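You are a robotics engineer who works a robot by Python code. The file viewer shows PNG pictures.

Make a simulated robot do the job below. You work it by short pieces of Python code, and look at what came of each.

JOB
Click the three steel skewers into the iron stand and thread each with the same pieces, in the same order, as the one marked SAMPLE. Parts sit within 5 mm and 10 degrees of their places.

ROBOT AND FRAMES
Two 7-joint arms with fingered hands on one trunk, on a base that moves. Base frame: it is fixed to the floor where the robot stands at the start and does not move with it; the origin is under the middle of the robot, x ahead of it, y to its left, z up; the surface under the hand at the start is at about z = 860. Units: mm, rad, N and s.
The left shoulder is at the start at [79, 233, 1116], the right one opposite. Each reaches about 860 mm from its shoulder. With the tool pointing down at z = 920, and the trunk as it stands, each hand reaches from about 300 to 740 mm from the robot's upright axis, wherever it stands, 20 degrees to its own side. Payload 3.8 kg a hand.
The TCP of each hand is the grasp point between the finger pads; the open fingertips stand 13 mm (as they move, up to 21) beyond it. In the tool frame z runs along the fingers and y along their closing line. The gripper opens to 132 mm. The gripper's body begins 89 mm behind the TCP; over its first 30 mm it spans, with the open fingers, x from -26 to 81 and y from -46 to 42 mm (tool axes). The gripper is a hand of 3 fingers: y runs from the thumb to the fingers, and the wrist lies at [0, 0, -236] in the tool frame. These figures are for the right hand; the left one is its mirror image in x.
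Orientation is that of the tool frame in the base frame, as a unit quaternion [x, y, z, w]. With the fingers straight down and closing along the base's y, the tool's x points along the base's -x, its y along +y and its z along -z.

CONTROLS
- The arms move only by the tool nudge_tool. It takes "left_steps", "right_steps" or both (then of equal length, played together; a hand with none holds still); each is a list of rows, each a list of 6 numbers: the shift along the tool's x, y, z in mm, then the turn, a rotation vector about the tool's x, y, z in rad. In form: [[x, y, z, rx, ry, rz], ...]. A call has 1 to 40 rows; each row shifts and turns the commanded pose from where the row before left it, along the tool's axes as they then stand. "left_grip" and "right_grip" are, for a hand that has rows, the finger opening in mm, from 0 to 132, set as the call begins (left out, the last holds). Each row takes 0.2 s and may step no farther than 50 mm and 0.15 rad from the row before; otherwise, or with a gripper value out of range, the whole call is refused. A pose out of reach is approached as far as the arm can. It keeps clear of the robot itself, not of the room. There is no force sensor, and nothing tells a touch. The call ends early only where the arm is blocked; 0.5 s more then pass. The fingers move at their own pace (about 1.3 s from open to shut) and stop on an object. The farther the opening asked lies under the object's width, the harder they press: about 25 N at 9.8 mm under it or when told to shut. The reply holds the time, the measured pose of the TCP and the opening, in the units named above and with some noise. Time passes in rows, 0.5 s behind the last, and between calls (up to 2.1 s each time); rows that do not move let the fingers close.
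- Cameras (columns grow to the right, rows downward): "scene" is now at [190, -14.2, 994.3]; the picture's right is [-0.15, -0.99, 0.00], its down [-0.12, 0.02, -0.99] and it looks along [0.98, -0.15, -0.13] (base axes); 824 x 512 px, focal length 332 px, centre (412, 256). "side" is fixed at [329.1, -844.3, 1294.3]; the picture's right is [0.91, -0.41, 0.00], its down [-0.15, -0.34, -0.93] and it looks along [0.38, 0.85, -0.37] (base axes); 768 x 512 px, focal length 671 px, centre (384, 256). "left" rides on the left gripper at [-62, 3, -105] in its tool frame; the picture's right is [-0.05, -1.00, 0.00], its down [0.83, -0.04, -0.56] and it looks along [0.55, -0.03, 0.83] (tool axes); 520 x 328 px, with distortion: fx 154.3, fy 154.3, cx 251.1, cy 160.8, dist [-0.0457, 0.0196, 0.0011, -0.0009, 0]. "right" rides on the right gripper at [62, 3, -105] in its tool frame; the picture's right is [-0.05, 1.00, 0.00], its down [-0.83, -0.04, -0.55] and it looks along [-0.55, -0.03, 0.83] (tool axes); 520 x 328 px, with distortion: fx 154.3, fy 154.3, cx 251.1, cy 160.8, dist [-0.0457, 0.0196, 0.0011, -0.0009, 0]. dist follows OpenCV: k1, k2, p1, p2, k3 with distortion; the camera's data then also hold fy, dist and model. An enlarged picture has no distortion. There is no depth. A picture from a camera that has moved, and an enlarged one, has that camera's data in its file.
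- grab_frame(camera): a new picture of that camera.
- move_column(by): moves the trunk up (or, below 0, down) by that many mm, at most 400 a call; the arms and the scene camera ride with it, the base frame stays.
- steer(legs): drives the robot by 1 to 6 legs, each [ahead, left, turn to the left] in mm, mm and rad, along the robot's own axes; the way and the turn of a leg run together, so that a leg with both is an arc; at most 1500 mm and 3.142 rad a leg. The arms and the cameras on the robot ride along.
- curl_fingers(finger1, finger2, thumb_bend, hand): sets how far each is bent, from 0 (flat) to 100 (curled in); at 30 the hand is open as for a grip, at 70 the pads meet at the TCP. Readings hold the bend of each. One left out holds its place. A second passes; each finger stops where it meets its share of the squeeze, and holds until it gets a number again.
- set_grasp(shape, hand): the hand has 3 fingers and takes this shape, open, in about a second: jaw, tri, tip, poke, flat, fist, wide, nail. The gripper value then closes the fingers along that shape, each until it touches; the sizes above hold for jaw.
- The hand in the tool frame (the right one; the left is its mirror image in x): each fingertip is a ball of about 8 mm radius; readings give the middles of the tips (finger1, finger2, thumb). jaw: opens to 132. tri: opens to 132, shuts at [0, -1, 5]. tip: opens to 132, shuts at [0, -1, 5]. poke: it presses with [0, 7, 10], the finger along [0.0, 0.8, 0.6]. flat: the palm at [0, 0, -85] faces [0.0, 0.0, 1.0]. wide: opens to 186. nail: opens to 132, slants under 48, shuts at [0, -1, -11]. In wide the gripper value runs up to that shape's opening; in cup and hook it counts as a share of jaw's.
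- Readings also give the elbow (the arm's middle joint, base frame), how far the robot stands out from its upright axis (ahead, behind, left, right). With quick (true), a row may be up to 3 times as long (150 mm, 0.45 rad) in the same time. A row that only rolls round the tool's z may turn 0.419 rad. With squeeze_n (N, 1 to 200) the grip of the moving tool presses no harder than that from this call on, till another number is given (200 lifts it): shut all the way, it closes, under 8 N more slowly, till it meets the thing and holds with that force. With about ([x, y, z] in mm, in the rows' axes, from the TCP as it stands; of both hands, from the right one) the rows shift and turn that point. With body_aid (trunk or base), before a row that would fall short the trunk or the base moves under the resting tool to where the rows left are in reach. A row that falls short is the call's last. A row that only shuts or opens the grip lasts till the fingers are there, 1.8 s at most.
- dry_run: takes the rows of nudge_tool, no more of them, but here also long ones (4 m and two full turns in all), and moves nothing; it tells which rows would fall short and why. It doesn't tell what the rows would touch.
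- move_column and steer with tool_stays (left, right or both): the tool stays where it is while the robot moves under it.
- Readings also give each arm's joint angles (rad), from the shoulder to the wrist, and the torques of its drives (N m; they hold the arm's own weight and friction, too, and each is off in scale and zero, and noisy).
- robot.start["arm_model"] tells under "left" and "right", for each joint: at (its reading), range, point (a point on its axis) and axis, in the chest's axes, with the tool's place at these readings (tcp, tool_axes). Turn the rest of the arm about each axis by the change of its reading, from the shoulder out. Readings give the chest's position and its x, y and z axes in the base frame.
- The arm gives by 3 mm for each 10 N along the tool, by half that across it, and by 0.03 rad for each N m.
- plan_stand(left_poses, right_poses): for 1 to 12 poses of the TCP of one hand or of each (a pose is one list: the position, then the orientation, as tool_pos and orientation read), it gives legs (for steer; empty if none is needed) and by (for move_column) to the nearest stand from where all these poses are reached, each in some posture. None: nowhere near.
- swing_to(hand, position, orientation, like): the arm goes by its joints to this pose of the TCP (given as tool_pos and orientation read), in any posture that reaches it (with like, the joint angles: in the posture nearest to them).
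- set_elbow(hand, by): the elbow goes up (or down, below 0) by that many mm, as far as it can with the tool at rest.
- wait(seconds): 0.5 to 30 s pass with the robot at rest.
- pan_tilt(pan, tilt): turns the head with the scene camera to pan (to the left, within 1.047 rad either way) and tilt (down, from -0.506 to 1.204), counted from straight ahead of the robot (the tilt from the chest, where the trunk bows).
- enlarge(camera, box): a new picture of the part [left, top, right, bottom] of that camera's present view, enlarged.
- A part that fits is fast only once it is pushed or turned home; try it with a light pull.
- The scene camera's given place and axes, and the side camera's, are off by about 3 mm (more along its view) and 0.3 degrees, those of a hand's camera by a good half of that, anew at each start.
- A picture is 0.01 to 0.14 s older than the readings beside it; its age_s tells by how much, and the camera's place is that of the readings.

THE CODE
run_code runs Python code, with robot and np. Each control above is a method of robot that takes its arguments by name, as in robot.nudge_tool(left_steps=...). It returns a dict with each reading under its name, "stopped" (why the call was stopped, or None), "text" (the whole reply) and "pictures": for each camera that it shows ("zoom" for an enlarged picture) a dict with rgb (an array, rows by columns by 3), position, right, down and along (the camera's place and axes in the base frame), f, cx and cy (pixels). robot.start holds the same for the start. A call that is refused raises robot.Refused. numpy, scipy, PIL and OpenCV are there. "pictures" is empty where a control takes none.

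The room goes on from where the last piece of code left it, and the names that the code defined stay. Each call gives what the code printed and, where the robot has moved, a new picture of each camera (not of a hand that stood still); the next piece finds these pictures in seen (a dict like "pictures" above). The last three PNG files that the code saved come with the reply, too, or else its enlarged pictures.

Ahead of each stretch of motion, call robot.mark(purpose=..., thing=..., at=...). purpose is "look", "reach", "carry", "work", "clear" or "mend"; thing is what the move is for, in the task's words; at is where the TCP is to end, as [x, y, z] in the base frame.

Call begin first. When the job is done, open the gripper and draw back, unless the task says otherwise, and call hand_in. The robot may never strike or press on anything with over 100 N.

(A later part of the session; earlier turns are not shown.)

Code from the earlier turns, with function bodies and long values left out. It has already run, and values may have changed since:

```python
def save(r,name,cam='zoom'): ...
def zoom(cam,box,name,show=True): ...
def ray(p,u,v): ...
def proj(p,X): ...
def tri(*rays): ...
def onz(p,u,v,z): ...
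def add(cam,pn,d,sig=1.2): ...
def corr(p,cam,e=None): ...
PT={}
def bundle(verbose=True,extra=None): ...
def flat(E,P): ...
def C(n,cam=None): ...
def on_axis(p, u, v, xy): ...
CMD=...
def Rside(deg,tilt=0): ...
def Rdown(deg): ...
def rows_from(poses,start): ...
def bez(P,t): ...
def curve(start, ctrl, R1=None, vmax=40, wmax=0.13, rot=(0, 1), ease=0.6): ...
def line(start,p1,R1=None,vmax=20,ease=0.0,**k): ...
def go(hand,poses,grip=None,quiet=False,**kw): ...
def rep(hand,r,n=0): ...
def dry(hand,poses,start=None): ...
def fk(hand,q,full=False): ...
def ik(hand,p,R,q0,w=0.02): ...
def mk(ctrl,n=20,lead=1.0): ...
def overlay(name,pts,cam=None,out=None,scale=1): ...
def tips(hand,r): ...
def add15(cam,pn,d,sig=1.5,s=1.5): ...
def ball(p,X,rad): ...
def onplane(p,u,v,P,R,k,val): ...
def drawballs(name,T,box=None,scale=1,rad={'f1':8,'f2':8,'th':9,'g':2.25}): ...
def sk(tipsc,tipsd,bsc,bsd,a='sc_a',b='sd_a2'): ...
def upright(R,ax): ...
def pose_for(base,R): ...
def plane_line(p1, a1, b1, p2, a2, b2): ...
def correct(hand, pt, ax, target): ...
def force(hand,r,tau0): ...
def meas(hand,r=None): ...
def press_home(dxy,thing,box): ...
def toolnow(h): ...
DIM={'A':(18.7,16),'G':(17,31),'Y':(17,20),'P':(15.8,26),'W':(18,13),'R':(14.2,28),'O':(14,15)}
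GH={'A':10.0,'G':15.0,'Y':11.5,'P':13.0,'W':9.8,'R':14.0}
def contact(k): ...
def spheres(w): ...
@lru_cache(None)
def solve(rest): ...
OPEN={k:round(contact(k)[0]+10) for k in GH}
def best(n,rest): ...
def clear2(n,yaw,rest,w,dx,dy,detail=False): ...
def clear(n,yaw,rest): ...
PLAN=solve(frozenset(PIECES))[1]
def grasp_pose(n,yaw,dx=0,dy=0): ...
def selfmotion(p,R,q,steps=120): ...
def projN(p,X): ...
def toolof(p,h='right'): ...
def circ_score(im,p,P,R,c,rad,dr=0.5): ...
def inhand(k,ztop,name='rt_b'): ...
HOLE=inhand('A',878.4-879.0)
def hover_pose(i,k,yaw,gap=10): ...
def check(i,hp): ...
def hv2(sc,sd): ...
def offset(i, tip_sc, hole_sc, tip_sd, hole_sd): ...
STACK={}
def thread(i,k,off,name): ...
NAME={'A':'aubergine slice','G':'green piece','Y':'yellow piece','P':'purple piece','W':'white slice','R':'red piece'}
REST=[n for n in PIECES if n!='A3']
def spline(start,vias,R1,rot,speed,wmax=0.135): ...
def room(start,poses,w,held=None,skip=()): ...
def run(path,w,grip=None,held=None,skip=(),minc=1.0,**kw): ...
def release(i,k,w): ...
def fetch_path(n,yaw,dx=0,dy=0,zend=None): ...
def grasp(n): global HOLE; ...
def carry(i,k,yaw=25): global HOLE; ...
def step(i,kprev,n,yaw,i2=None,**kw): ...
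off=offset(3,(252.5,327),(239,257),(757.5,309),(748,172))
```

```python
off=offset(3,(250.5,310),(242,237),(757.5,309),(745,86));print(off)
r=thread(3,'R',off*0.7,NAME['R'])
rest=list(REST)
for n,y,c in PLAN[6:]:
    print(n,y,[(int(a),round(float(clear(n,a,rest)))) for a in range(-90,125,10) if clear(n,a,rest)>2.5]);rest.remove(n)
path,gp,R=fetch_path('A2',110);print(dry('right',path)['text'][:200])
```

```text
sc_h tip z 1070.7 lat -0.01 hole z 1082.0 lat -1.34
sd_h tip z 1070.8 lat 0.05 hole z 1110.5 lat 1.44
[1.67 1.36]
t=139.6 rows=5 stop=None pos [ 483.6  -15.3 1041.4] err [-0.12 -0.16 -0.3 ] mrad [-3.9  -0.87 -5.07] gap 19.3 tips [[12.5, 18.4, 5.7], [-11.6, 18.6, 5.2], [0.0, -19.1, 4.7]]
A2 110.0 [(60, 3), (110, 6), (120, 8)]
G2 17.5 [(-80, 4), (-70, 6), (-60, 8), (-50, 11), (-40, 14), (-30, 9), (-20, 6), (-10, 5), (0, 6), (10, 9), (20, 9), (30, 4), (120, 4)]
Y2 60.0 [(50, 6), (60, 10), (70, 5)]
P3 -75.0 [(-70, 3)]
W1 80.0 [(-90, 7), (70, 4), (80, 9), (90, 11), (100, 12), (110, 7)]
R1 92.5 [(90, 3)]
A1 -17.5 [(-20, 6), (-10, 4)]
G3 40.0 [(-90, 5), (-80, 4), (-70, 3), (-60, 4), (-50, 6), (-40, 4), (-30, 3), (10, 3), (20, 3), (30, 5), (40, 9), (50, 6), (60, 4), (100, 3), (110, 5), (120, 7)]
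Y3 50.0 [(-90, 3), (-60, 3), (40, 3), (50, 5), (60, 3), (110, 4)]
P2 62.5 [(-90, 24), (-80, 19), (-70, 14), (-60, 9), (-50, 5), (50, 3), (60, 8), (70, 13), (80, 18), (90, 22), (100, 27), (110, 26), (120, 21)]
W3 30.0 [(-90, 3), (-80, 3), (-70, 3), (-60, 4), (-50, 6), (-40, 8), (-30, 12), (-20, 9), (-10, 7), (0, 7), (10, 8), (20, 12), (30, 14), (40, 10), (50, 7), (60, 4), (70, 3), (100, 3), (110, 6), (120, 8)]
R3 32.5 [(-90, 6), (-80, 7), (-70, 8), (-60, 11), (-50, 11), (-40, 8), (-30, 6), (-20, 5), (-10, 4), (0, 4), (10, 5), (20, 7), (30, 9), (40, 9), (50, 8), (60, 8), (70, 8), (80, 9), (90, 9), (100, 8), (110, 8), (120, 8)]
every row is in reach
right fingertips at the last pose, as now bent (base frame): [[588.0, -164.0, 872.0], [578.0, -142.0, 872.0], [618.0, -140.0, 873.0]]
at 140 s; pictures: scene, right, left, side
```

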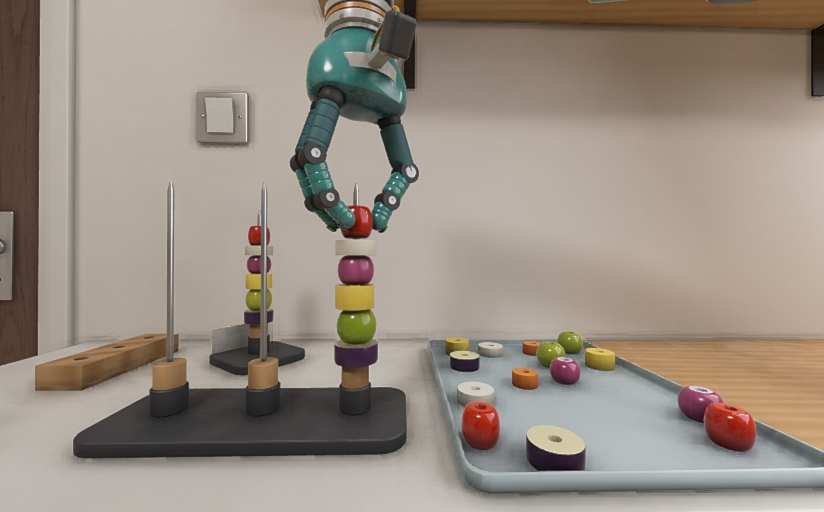

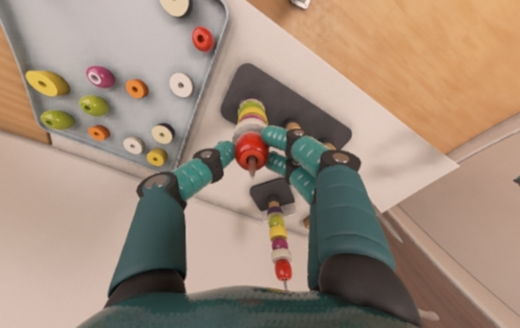

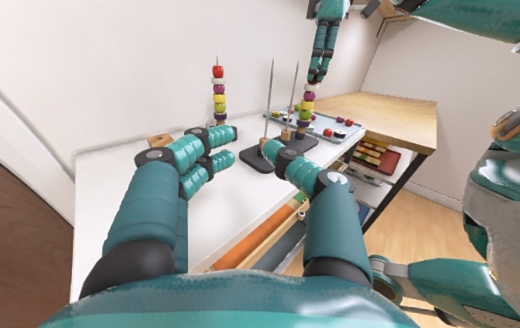

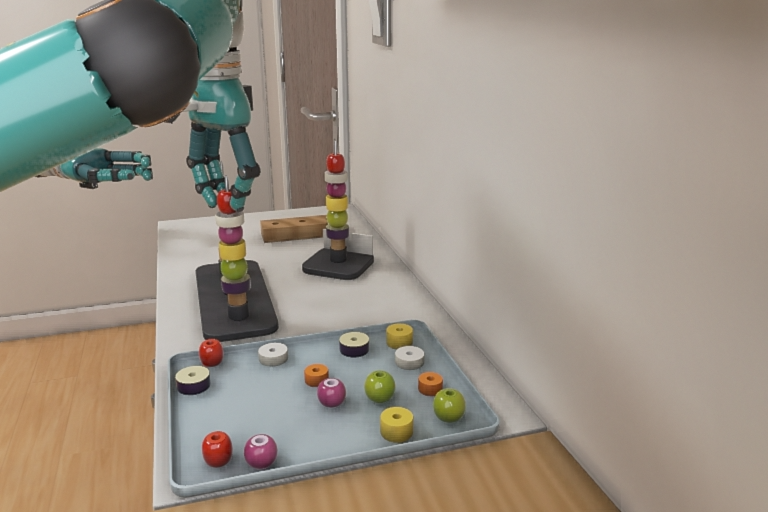

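```python
_carry=carry
def carry(i,k,yaw=None):
    yaw=25 if i==3 else 32
    _carry(i,k,yaw)
    p,R=CMD['right'];zend=max(992.0,STACK[k]+HOLE[2]+DIM[k][1]+1)
    print('room going down',room((p,R),line((p,R),np.r_[p[:2],zend],vmax=10),46,None,('rod%d'%i,'stack%d'%i)))
step(3,'R','A2',113,i2=2)
```

```text
t=140.9 rows=1 stop=None pos [ 483.7  -15.3 1041.7] err [-0.02 -0.16  0.  ] mrad [-1.95 -0.43 -5.07] gap 43.5 tips [[12.2, 30.7, 6.0], [-11.8, 31.7, 6.4], [-0.4, -31.6, 5.0]]
room (8.1, 'Y3', [601.0, -147.0, 877.0]) | every row is in reach
t=144.8 rows=17 stop=None pos [ 600.1 -146.9  879.8] err [-0.54 -0.39  2.5 ] mrad [-3.33  2.21 -1.65] gap 44.7 tips [[12.5, 31.2, 4.4], [-11.4, 31.5, 4.3], [-0.4, -31.6, 5.0]]
t=145.5 rows=1 stop=None pos [ 600.8 -146.4  879.1] err [0.16 0.11 1.8 ] mrad [-0.   -0.   -2.75] gap 29.5 tips [[11.9, 24.6, 4.6], [-11.8, 23.9, 5.9], [-0.4, -25.4, 5.1]]
hole in tool -0.42 3.32 0.1 score 19.2
expected gap 31.1
room (8.0, 'rod2', [497.0, 68.0, 1097.0]) | every row is in reach
t=149.1 rows=17 stop=None pos [ 499.    67.9 1095.8] err [ 1.55  0.17 -0.9 ] mrad [-1.1   3.85  0.84] gap 29.4 tips [[12.5, 22.4, 4.9], [-12.1, 23.5, 4.9], [0.4, -23.1, 4.1]]
hole in tool -0.84 3.74 0.1 score 15.9
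predicted offset [1.68 0.75] [2.452, 0.496, -1.386, 1.103, 2.014, -1.761, -0.948]
room going down (24.3, 'stack3', [497.0, 68.0, 992.0])
at 149 s; pictures: scene, right, left, side, inh.png, hov.png
```

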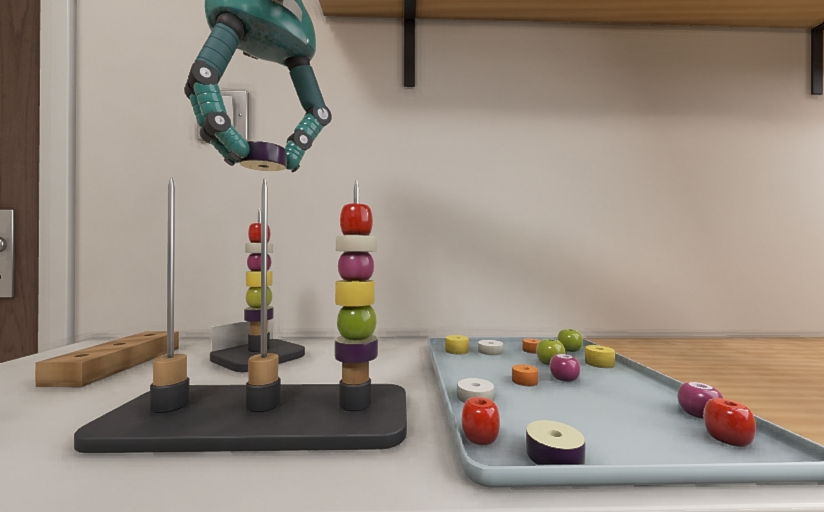

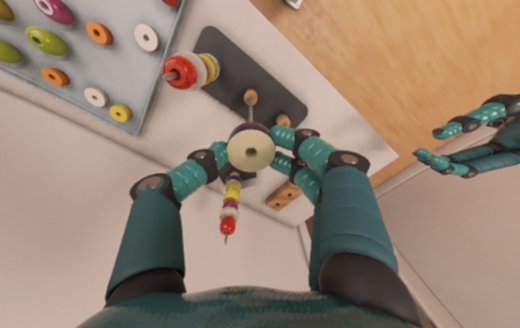

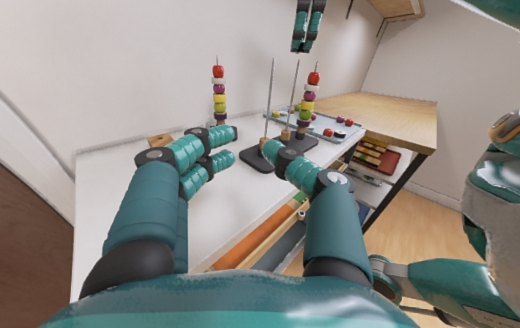

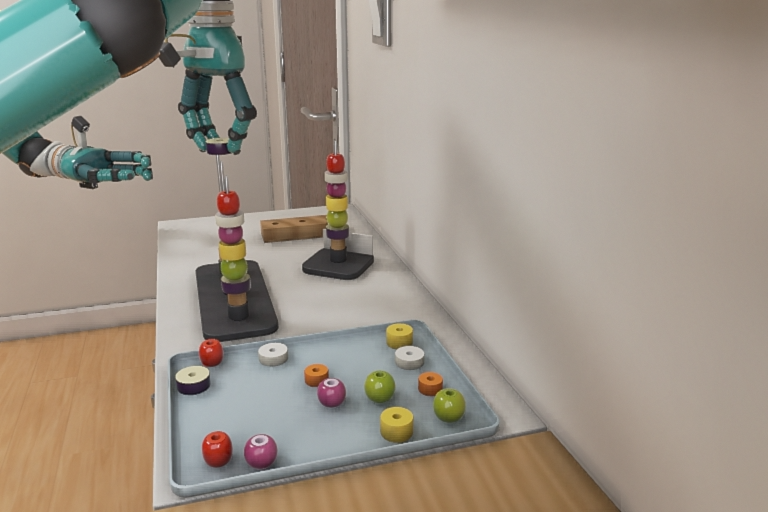

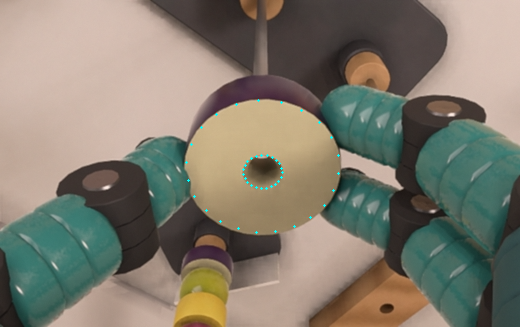

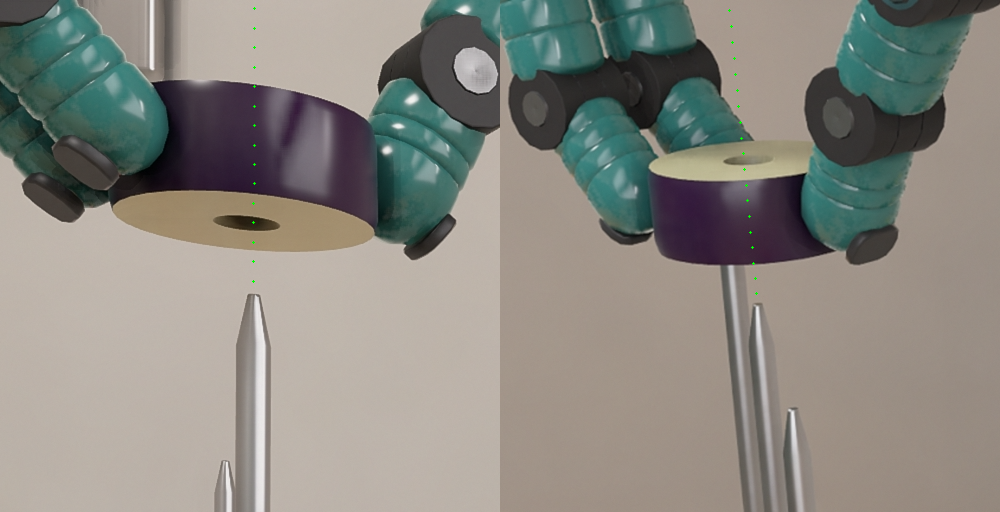

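```python
off=offset(2,(253.5,294),(246.5,223),(757.5,304),(748,160));print(off)
r=thread(2,'A',off*0.6,NAME['A'])
step(2,'A','G2',17.5)
```

```text
sc_h tip z 1070.8 lat -0.01 hole z 1081.7 lat -1.04
sd_h tip z 1070.8 lat -0.03 hole z 1098.6 lat 0.74
[1.03 1.35]
t=151.1 rows=8 stop=None pos [497.7  67.8 990.3] err [ 0.86  0.88 -1.7 ] mrad [-1.1   3.84  2.76] gap 29.4 tips [[12.5, 22.4, 4.9], [-12.1, 23.5, 4.9], [0.4, -23.1, 4.1]]
t=152.2 rows=1 stop=None pos [499.1  67.5 991.5] err [ 2.26  0.58 -0.5 ] mrad [-0.55  1.92  2.76] gap 41.9 tips [[11.6, 29.4, 4.5], [-12.2, 28.5, 5.0], [0.1, -29.3, 4.3]]
room (11.2, 'Y2', [586.0, -261.0, 882.0]) | every row is in reach
t=156.0 rows=17 stop=None pos [ 584.8 -261.4  882.2] err [-1.61 -0.78 -0.1 ] mrad [ 0.3  -1.98 -0.13] gap 41.9 tips [[11.6, 29.4, 4.5], [-12.2, 28.5, 5.0], [0.1, -29.3, 4.3]]
t=157.5 rows=1 stop=None pos [ 584.9 -261.8  882. ] err [-1.51 -1.18 -0.3 ] mrad [-1.67 -2.28 -2.11] gap 24.5 tips [[12.0, 20.3, 4.9], [-12.4, 21.1, 5.1], [0.1, -21.2, 3.8]]
hole in tool -3.36 3.74 -12.0 score 8.6
expected gap 27.4
room (9.5, 'rod2', [495.0, 66.0, 1100.0]) | every row is in reach
t=161.0 rows=16 stop=None pos [ 495.5   65.7 1099.7] err [ 0.32 -0.11  0.1 ] mrad [-1.1   3.85 -1.08] gap 22.9 tips [[11.3, 18.7, 4.7], [-11.9, 19.8, 6.9], [0.1, -21.2, 3.8]]
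hole in tool -3.64 3.6 -12.0 score 7.4
predicted offset [ 0.68 -0.07] [2.457, 0.506, -1.393, 1.117, 2.023, -1.758, -0.942]
room going down (21.3, 'stack3', [495.0, 66.0, 1002.0])
at 161 s; pictures: scene, right, side, inh.png, hov.png
```

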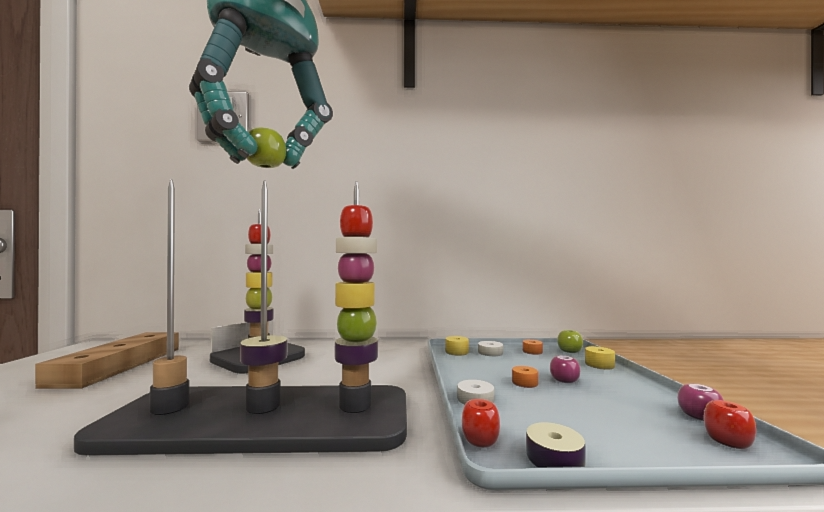

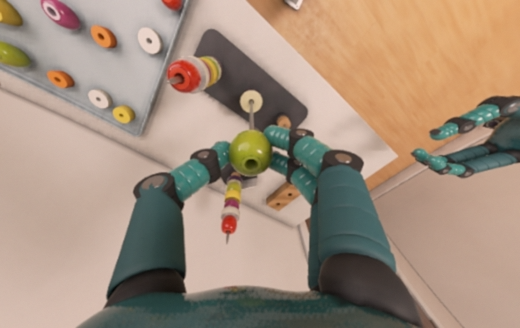

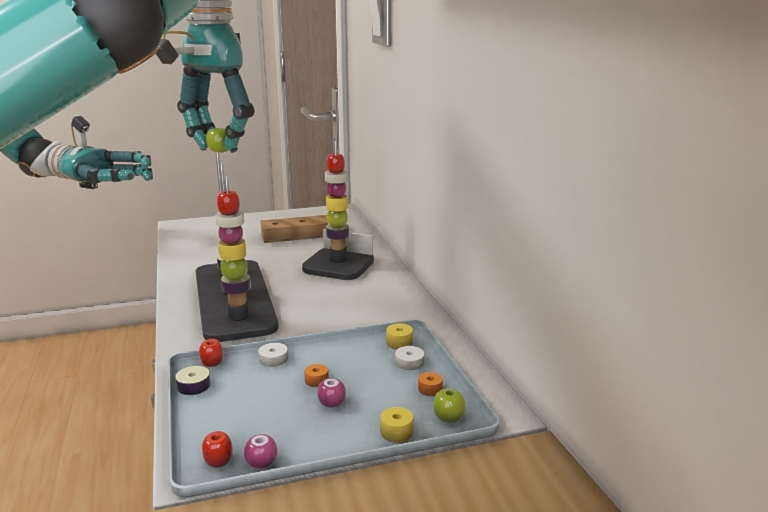

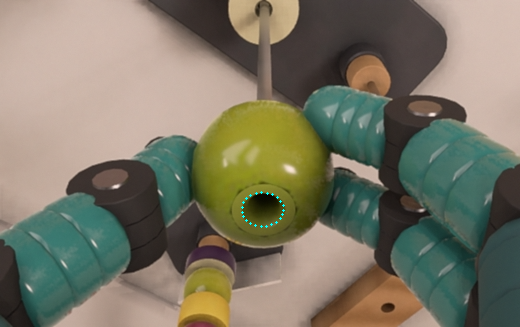

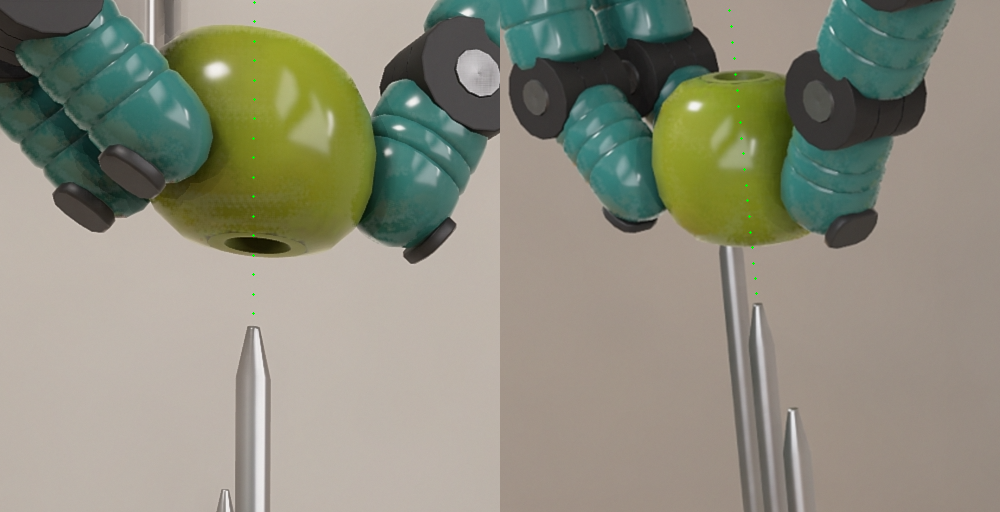

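```python
off=offset(2,(253.5,326),(257,245),(757.5,304),(737,77));print(off)
r=thread(2,'G',off*0.6,NAME['G'])
step(2,'G','Y2',60)
```

```text
sc_h tip z 1070.9 lat 0.04 hole z 1083.4 lat 0.49
sd_h tip z 1070.8 lat -0.03 hole z 1114.4 lat 0.17
[ 0.13 -0.43]
t=163.0 rows=8 stop=None pos [495.2  64.4 992.8] err [ 0.09 -1.67  0.8 ] mrad [-1.1   3.85 -1.08] gap 22.9 tips [[11.3, 18.7, 4.7], [-11.9, 19.8, 6.9], [0.1, -21.2, 3.8]]
t=164.1 rows=1 stop=None pos [495.3  64.3 992.9] err [ 0.19 -1.77  0.9 ] mrad [-1.1   3.85 -1.08] gap 39.4 tips [[11.9, 29.9, 5.6], [-12.7, 28.1, 6.4], [-0.5, -28.6, 4.0]]
room (10.2, 'G3', [577.0, -323.0, 879.0]) | every row is in reach
t=168.2 rows=18 stop=None pos [ 577.6 -322.1  878.8] err [0.25 1.33 0.  ] mrad [ 1.73  1.   -2.71] gap 40.3 tips [[11.9, 29.9, 5.6], [-12.7, 28.1, 6.4], [-0.5, -28.6, 4.0]]
t=169.3 rows=1 stop=None pos [ 577.6 -322.5  878.5] err [ 0.25  0.93 -0.3 ] mrad [ 1.73  1.   -2.71] gap 24.8 tips [[11.9, 20.8, 5.2], [-11.7, 19.1, 4.6], [-0.2, -21.7, 4.4]]
hole in tool -1.12 3.04 -4.5 score 16.8
expected gap 27.4
room (8.0, 'rod2', [497.0, 68.0, 1096.0]) | every row is in reach
t=173.0 rows=17 stop=None pos [ 498.6   67.2 1094.7] err [ 1.89 -0.4  -1.4 ] mrad [ 0.82  4.4  -3.55] gap 24.8 tips [[11.9, 20.8, 5.2], [-11.7, 19.1, 4.6], [0.1, -21.3, 3.7]]
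hole in tool -1.12 3.74 -4.5 score 16.5
predicted offset [1.54 0.2 ] [2.442, 0.497, -1.384, 1.11, 2.009, -1.756, -0.939]
room going down (23.6, 'stack3', [497.0, 68.0, 998.0])
at 173 s; pictures: scene, right, side, inh.png, hov.png
```

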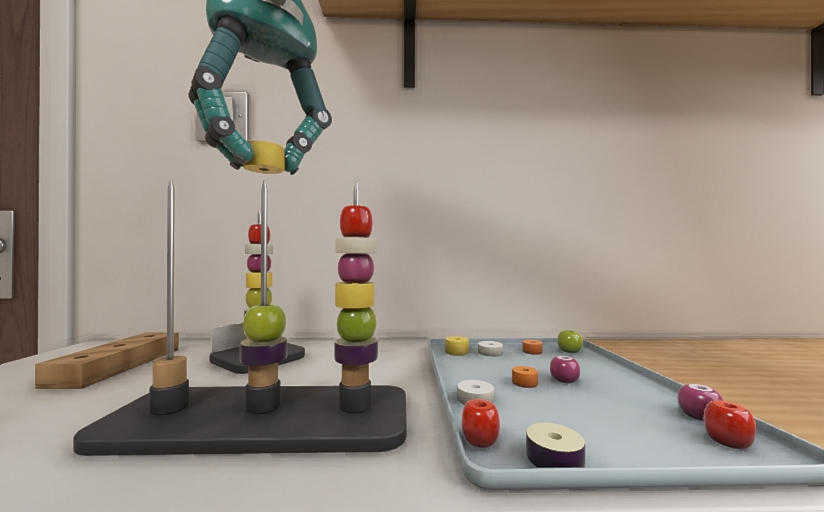

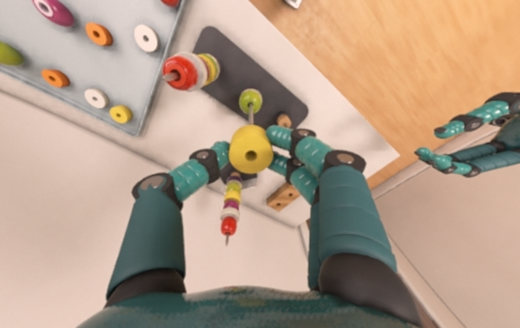

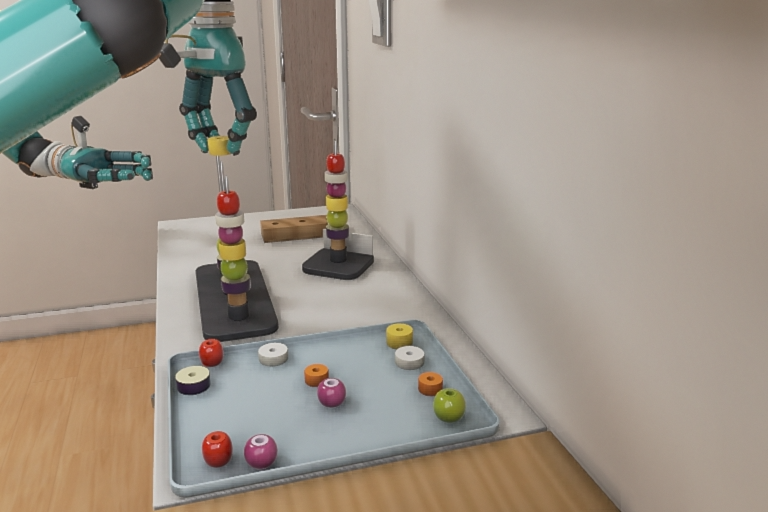

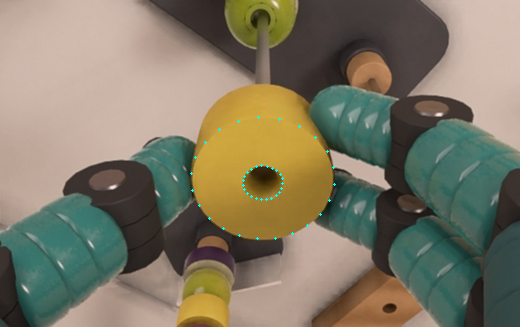

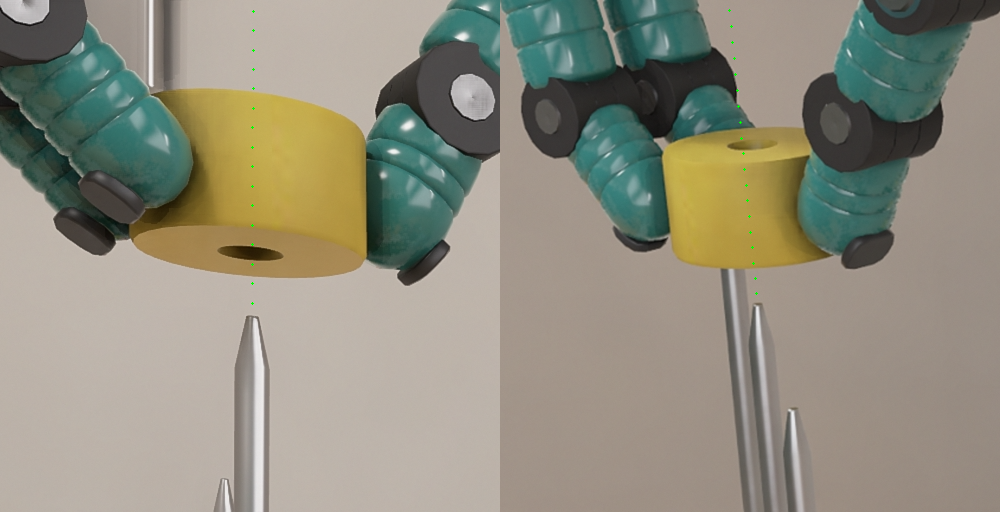

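```python
off=offset(2,(252.5,316),(250,253),(757.5,304),(752,145));print(off)
r=thread(2,'Y',off*0.65,NAME['Y'])
step(2,'Y','P2',66)
```

```text
sc_h tip z 1070.8 lat 0.04 hole z 1080.5 lat -0.35
sd_h tip z 1070.8 lat -0.03 hole z 1101.4 lat 1.74
[1.97 0.94]
t=175.2 rows=8 stop=None pos [494.6  66.2 991. ] err [-0.83 -0.78 -1.  ] mrad [ 2.74  4.95 -5.48] gap 24.8 tips [[11.9, 20.8, 5.2], [-11.7, 19.1, 4.6], [0.1, -21.3, 3.7]]
t=176.4 rows=1 stop=None pos [494.7  66.2 991.5] err [-0.73 -0.78 -0.5 ] mrad [ 2.74  4.95 -5.48] gap 36.7 tips [[12.1, 27.9, 5.8], [-12.2, 27.0, 4.8], [0.0, -27.7, 3.6]]
room (10.9, 'O1', [535.0, -246.0, 880.0]) | every row is in reach
t=180.0 rows=16 stop=None pos [ 535.2 -245.6  880.1] err [ 0.13  0.07 -0.2 ] mrad [-0.5   4.44 -1.43] gap 37.1 tips [[12.1, 27.9, 5.8], [-12.2, 27.0, 4.8], [0.0, -27.7, 3.6]]
t=181.1 rows=1 stop=None pos [ 535.2 -245.9  880.6] err [ 0.13 -0.23  0.3 ] mrad [-1.09  1.68 -4.2 ] gap 23.6 tips [[12.5, 19.1, 4.9], [-12.1, 19.1, 4.5], [-0.2, -19.6, 4.5]]
hole in tool -1.96 3.46 -8.4 score 8.8
expected gap 24.9
room (8.2, 'rod2', [496.0, 67.0, 1098.0]) | every row is in reach
t=184.5 rows=15 stop=None pos [ 496.    64.8 1098. ] err [-0.22 -1.99 -0.2 ] mrad [ 1.92  0.55 -5.48] gap 23.5 tips [[12.5, 19.1, 4.9], [-12.1, 19.1, 4.5], [-0.2, -19.6, 4.5]]
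hole in tool -2.38 3.46 -8.4 score 8.5
predicted offset [ 0.15 -1.78] [2.45, 0.506, -1.382, 1.117, 2.016, -1.759, -0.937]
room going down (22.7, 'stack3', [496.0, 67.0, 999.0])
at 185 s; pictures: scene, side, inh.png, hov.png
```

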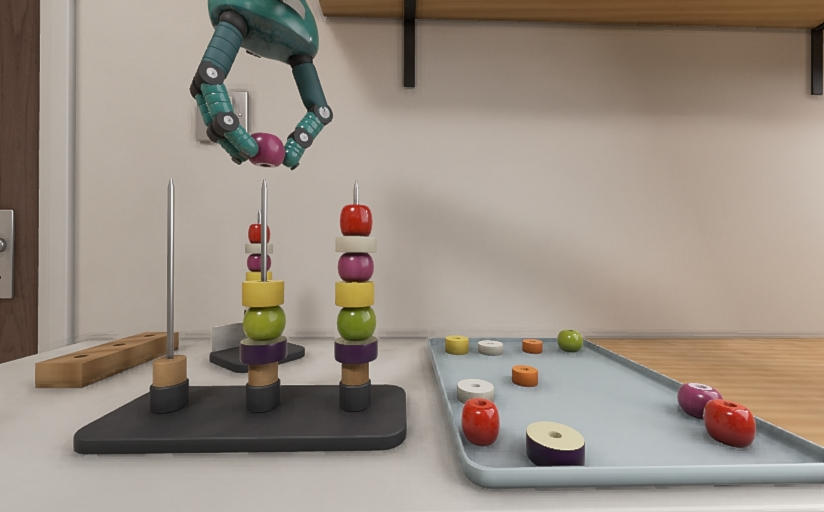

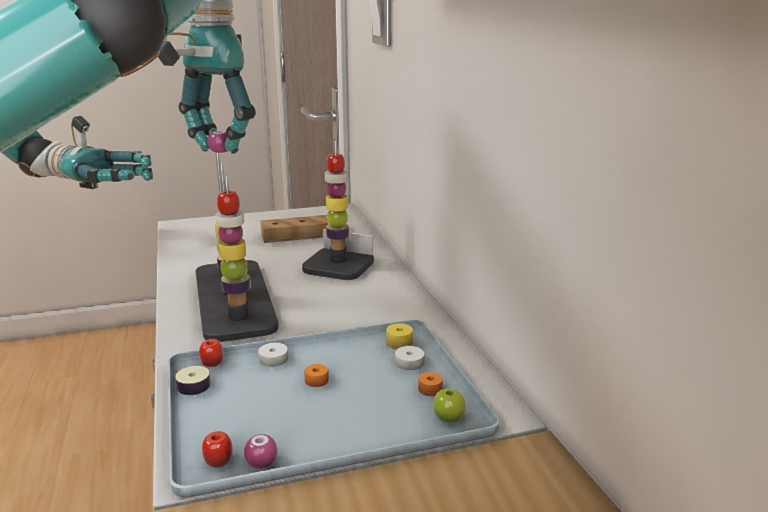

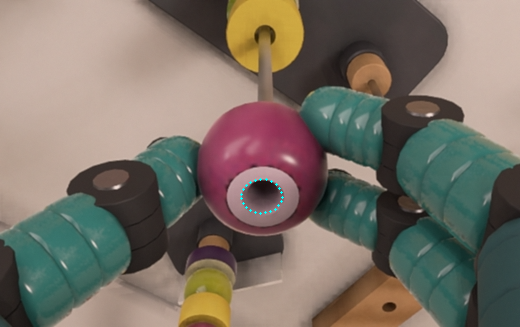

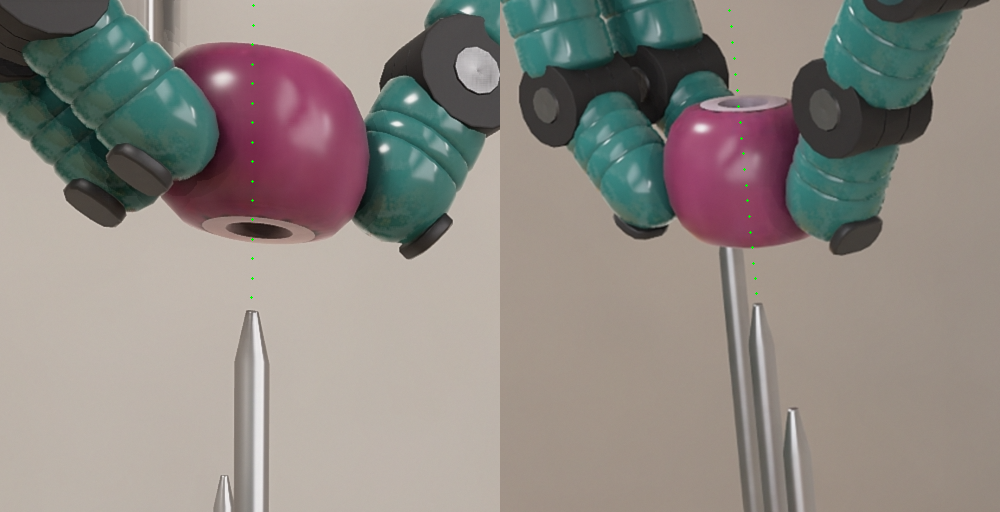

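```python
off=offset(2,(252,311),(259,230),(757.5,304),(743,103));print(off)
r=thread(2,'P',off*0.6,NAME['P'])
print([(y,round(float(clear('W3',y,REST)),1)) for y in (15,25,30,35,45)])
step(2,'P','W3',30)
```

```text
sc_h tip z 1070.8 lat 0.01 hole z 1083.4 lat 0.95
sd_h tip z 1070.8 lat -0.03 hole z 1109.4 lat 0.81
[ 0.71 -0.78]
t=186.6 rows=8 stop=None pos [496.4  67.3 997.1] err [ 0.61  0.04 -1.6 ] mrad [ 1.37  2.47 -3.55] gap 23.6 tips [[11.4, 18.6, 5.7], [-12.1, 19.1, 4.5], [-0.2, -19.6, 4.5]]
[(15, -8.5), (25, -8.5), (30, -6.0), (35, -3.0), (45, 2.9)]
t=187.8 rows=1 stop=None pos [496.4  67.4 997.3] err [ 0.61  0.14 -1.4 ] mrad [ 1.37  2.47 -3.55] gap 42.6 tips [[12.4, 30.0, 4.5], [-11.6, 29.4, 5.5], [-0.3, -31.0, 3.8]]
room (-6.0, 'Y3', [650.0, -204.0, 877.0]) | every row is in reach
Traceback (most recent call last):
  File "code86", line 5, in <module>
    step(2,'P','W3',30)
    ~~~~^^^^^^^^^^^^^^^
  File "code76", line 57, in step
    run(path,w,grip=w if abs(w-max(w,OPEN[kprev]-3))>=3 else None,skip=(n,'stack%d'%i))
    ~~~^^^^^^^^^^^^^^^^^^^^^^^^^^^^^^^^^^^^^^^^^^^^^^^^^^^^^^^^^^^^^^^^^^^^^^^^^^^^^^^^
  File "code76", line 27, in run
    assert c[0]>=minc and 'every row' in t
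           ^^^^^^^^^^^^^^^^^^^^^^^^^^^^^^^
AssertionError
at 188 s; pictures: scene, right, side
```

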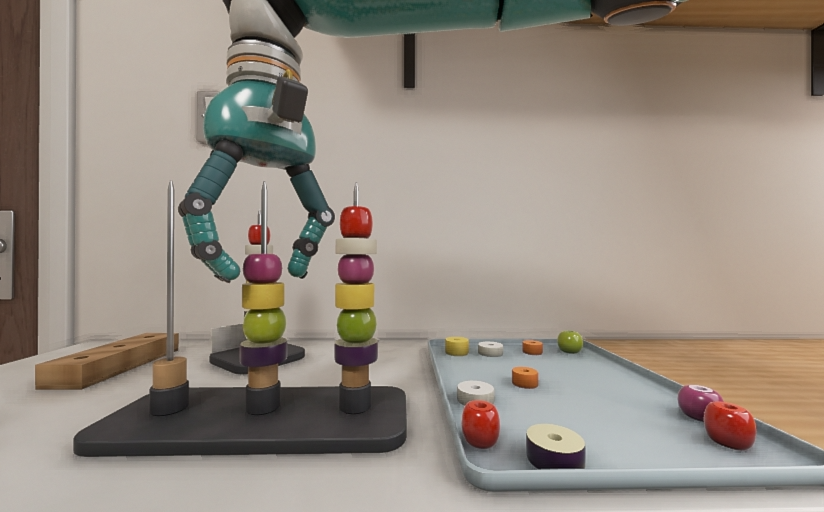

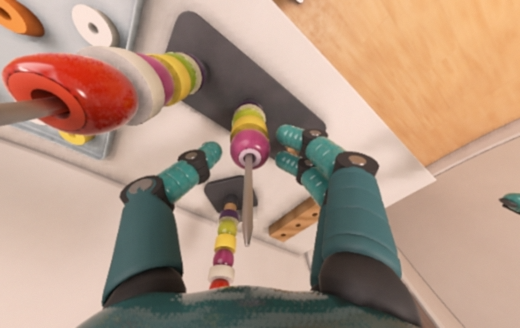

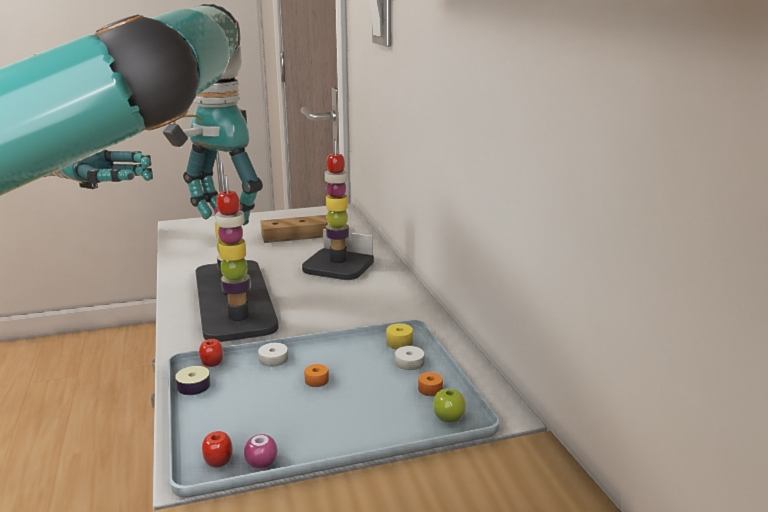

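```python
def scan(n,rest): return [(a,round(float(clear(n,a,rest)),1)) for a in range(-90,125,5) if clear(n,a,rest)>3.5]
print('W3',scan('W3',REST));print('W1',scan('W1',REST))
print('Y3 without W3',scan('Y3',[m for m in REST if m!='W3']));print('Y3 with W3',scan('Y3',REST))
```

```text
W3 [(50, 5.6), (55, 5.6), (60, 4.5), (65, 3.5), (105, 4.4), (110, 5.5), (115, 6.9), (120, 8.4)]
W1 [(-90, 6.7), (-85, 4.5), (70, 4.3), (75, 6.5), (80, 8.9), (85, 11.1), (90, 10.9), (95, 11.3), (100, 11.7), (105, 9.1), (110, 6.6), (115, 4.2)]
Y3 without W3 [(45, 3.6), (50, 4.9), (55, 3.8), (110, 3.7), (115, 5.0), (120, 6.5)]
Y3 with W3 [(45, 3.6), (50, 4.9), (55, 3.8), (110, 3.6)]
at 188 s; pictures: none, as the robot has not moved
```

```python
def fetch(i,n,yaw,i2=None,**kw):
    path,gp,R=fetch_path(n,yaw,**kw)
    robot.mark(purpose='reach',thing=NAME[n[0]],at=[float(v) for v in gp])
    run(path,OPEN[n[0]],skip=(n,'stack%d'%i))
    grasp(n);carry(i2 or i,n[0])
fetch(2,'W1',85)
```

```text
room (12.1, 'R1', [503.0, -128.0, 877.0]) | every row is in reach
t=191.2 rows=15 stop=None pos [ 503.8 -128.8  877.6] err [ 0.92 -0.76  0.1 ] mrad [ 2.95  2.7  -1.85] gap 43.2 tips [[12.4, 30.0, 4.5], [-11.6, 29.4, 5.5], [-0.3, -31.0, 3.8]]
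t=191.9 rows=1 stop=None pos [ 504.3 -128.6  877.8] err [ 1.42 -0.56  0.3 ] mrad [ 4.3   1.23 -1.85] gap 29.8 tips [[11.9, 22.8, 5.4], [-11.8, 23.7, 5.4], [-0.2, -24.2, 4.5]]
hole in tool -1.12 3.32 1.8 score 19.5
expected gap 29.6
room (8.0, 'rod2', [497.0, 67.0, 1095.0]) | every row is in reach
t=195.1 rows=14 stop=None pos [ 496.2   66.3 1095.3] err [-0.66 -1.06 -0.1 ] mrad [-1.92 -0.55 -3.55] gap 28.0 tips [[11.8, 20.9, 5.1], [-12.3, 22.9, 5.6], [-0.1, -23.3, 4.3]]
hole in tool -1.4 3.18 1.8 score 14.9
predicted offset [-0.34 -1.02] [2.436, 0.497, -1.368, 1.117, 1.997, -1.766, -0.932]
room going down (26.0, 'rod1', [497.0, 67.0, 1022.0])
at 195 s; pictures: scene, right, side, inh.png, hov.png
```

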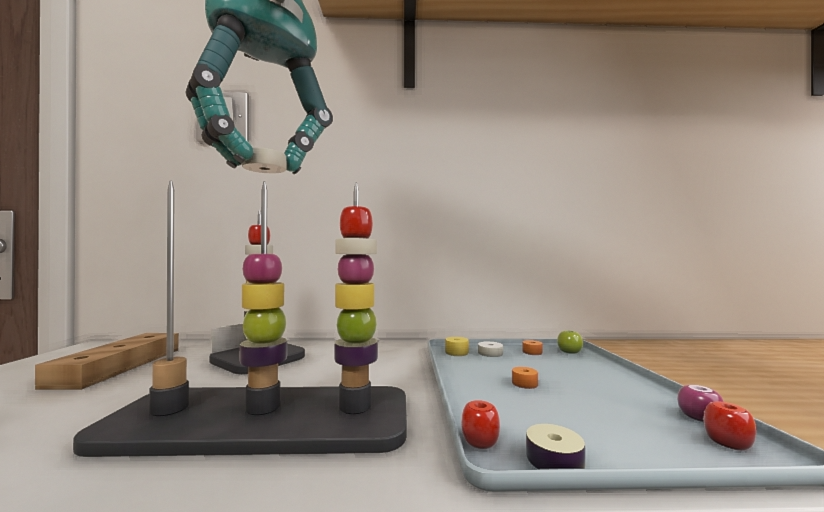

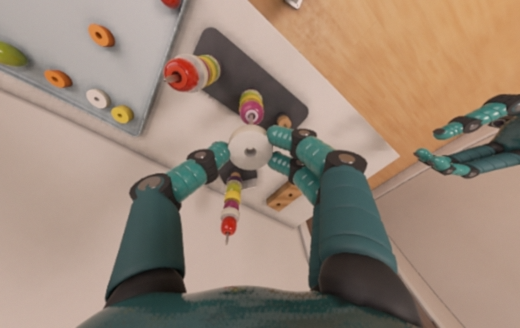

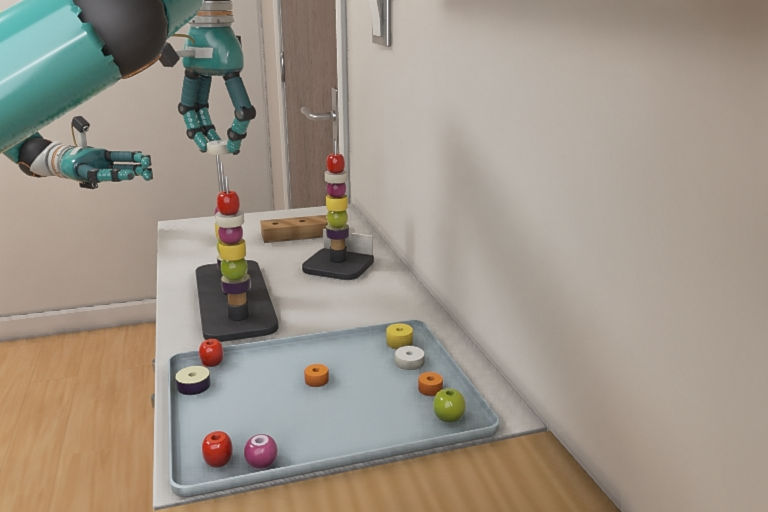

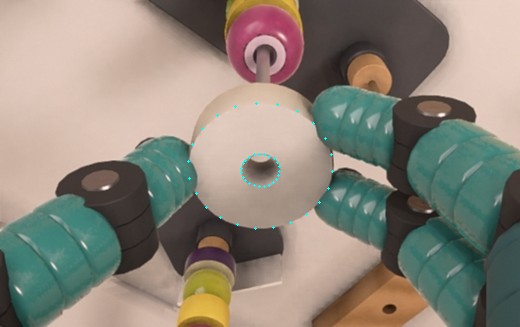

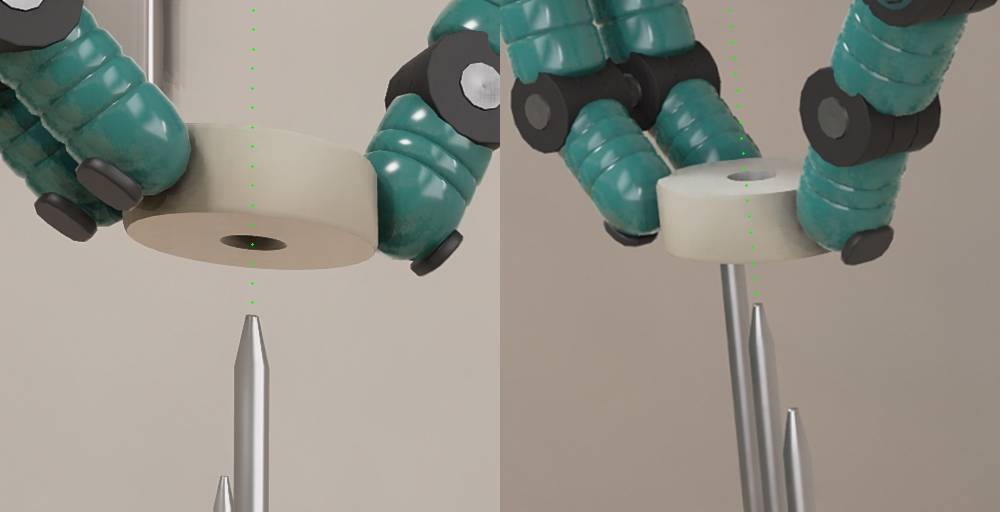

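```python
off=offset(2,(252,315),(253.5,243),(757.5,304),(751,177));print(off)
r=thread(2,'W',off*0.6,NAME['W'])
res=sorted(((clear2('R1',y,REST,35,dx,dy),y,dx,dy) for y in np.arange(80,106,2.5) for dx in(-2,-1,0,1,2) for dy in(-1.5,0,1.5)),reverse=True)
print([(round(float(a),1),float(b),c,d) for a,b,c,d in res[:5]],clear2('R1',res[0][1],REST,35,*res[0][2:],detail=True))
_,yw,dx,dy=res[0]
release(2,'W',40)
path,gp,R=fetch_path('R1',yw,dx,dy,zend=906)
robot.mark(purpose='reach',thing=NAME['R'],at=[float(v) for v in gp])
r=run(path,35,grip=35,skip=('R1','stack2'))
zoom('right',[150,80,350,210],'rt_a',0);overlay('rt_a',{**{k:PT[k] for k in REST}},scale=2)
```

```text
sc_h tip z 1070.9 lat -0.0 hole z 1082.0 lat 0.17
sd_h tip z 1070.8 lat -0.03 hole z 1095.3 lat 0.99
[1.06 0.11]
t=196.8 rows=6 stop=None pos [ 495.4   65.6 1021.1] err [-0.83 -1.69 -0.8 ] mrad [-1.92 -0.55 -3.55] gap 28.3 tips [[11.8, 20.9, 5.1], [-12.3, 22.9, 5.6], [-0.1, -23.3, 4.3]]
[(4.0, 95.0, 1, 0), (3.9, 92.5, 0, 0), (3.9, 90.0, -1, 0), (3.6, 87.5, -2, -1.5), (3.6, 95.0, 1, -1.5)] {'A1': 4.0, 'R1': 4.0, 'rim': 4.1}
t=197.9 rows=1 stop=None pos [ 495.6   65.8 1021.3] err [-0.63 -1.49 -0.6 ] mrad [-1.92 -0.55 -3.55] gap 38.7 tips [[11.4, 27.5, 5.3], [-11.8, 27.8, 5.2], [0.1, -28.4, 4.7]]
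room (13.8, 'rod2', [496.0, 58.0, 1090.0]) | every row is in reach
t=201.0 rows=14 stop=None pos [ 429.  -105.6  905.8] err [-1.61 -0.92 -0.2 ] mrad [-2.7  -2.95 -0.98] gap 34.8 tips [[11.5, 26.5, 5.3], [-12.9, 26.0, 4.6], [0.1, -25.4, 3.6]]
rt_a A1 [355.5  23.5]; rt_a R1 [257.5 162.3];
at 201 s; pictures: scene, right, left, side, rt_a.png
```

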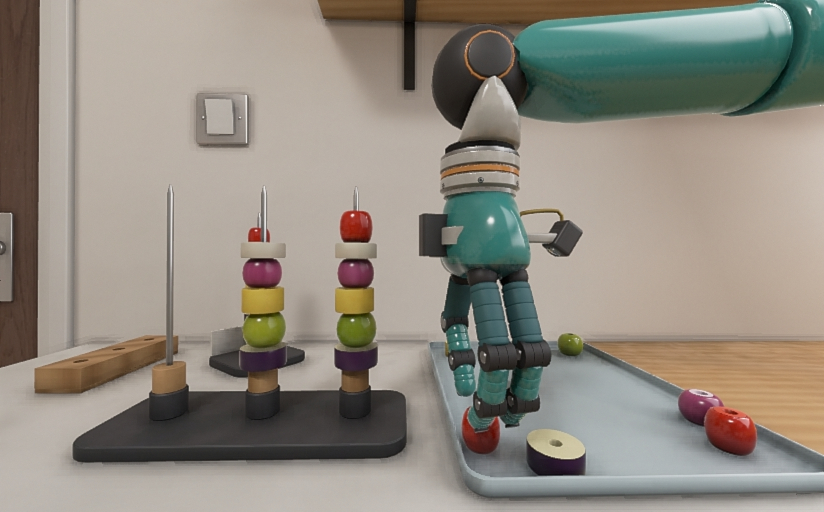

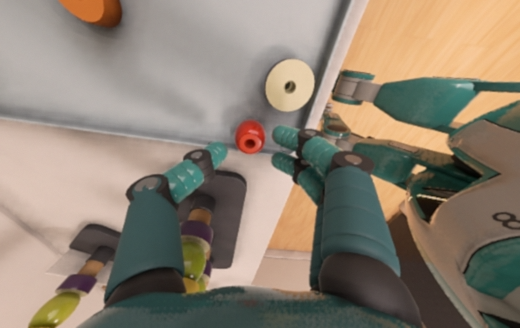

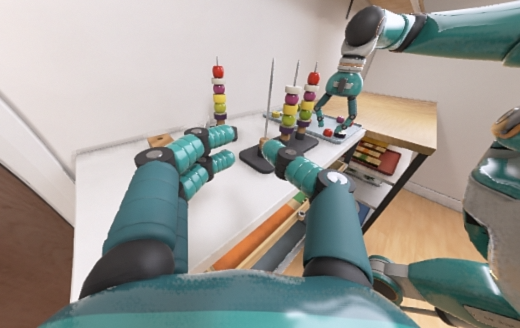

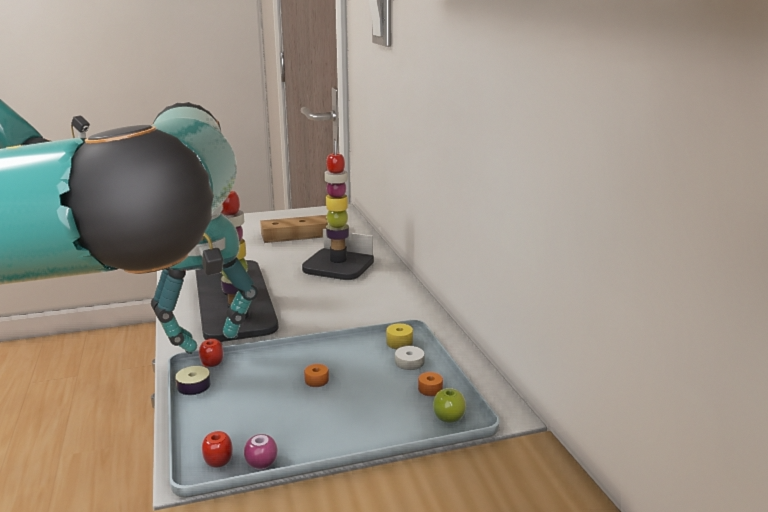

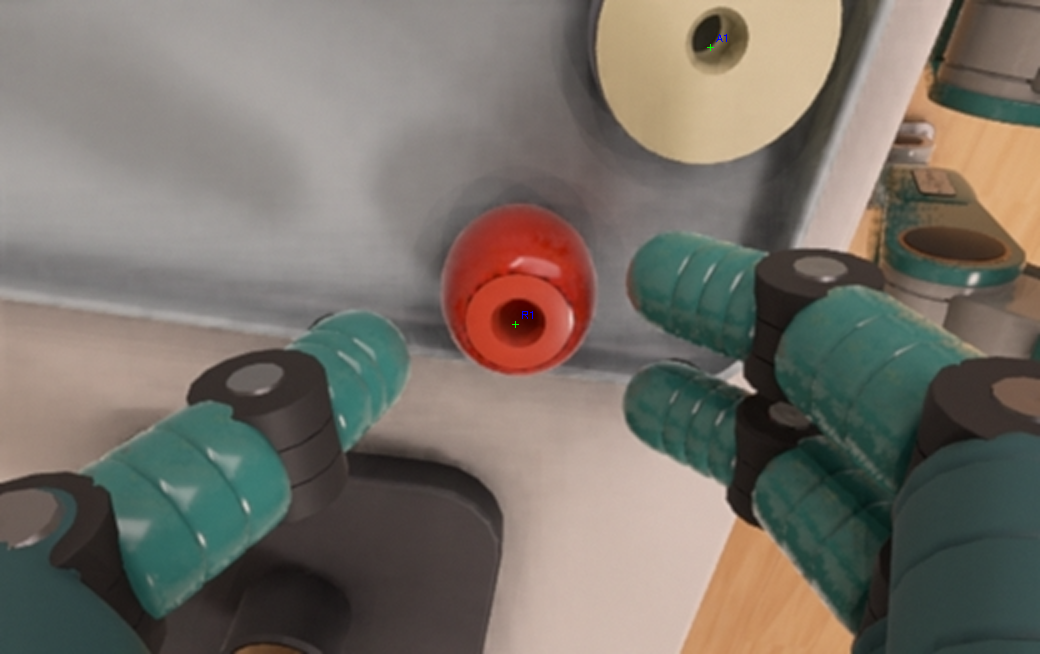

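```python
r=go('right',line(CMD['right'],gp+[0.5,0.3,0.5],R,vmax=9,ease=0.4))
grasp('R1');carry(2,'R')
```

```text
t=202.1 rows=3 stop=None pos [ 430.6 -104.8  884. ] err [-0.51 -0.42 -0.3 ] mrad [-4.18 -1.6  -3.8 ] gap 34.8 tips [[11.5, 26.5, 5.3], [-12.9, 26.0, 4.6], [0.1, -25.4, 3.6]]
t=203.2 rows=1 stop=None pos [ 431.3 -105.3  884. ] err [ 0.19 -0.92 -0.3 ] mrad [-4.18 -1.6  -3.8 ] gap 19.2 tips [[12.0, 18.9, 5.0], [-11.5, 16.1, 6.2], [-0.2, -19.2, 4.6]]
hole in tool 0.14 2.76 -7.0 score 8.5
expected gap 21.4
room (8.6, 'A1', [431.0, -104.0, 889.0]) | every row is in reach
t=206.6 rows=15 stop=None pos [ 496.5   67.1 1101.3] err [-1.13 -1.4  -0.3 ] mrad [ 2.47 -1.37  4.68] gap 17.3 tips [[11.7, 17.1, 4.4], [-12.2, 15.2, 5.2], [-0.3, -16.8, 4.2]]
hole in tool 3.64 4.02 -7.0 score 7.2
predicted offset [-4.77 -2.24] [2.463, 0.497, -1.389, 1.1, 2.021, -1.763, -0.951]
room going down (26.5, 'rod1', [498.0, 69.0, 1041.0])
at 207 s; pictures: scene, right, left, side, inh.png, hov.png
```

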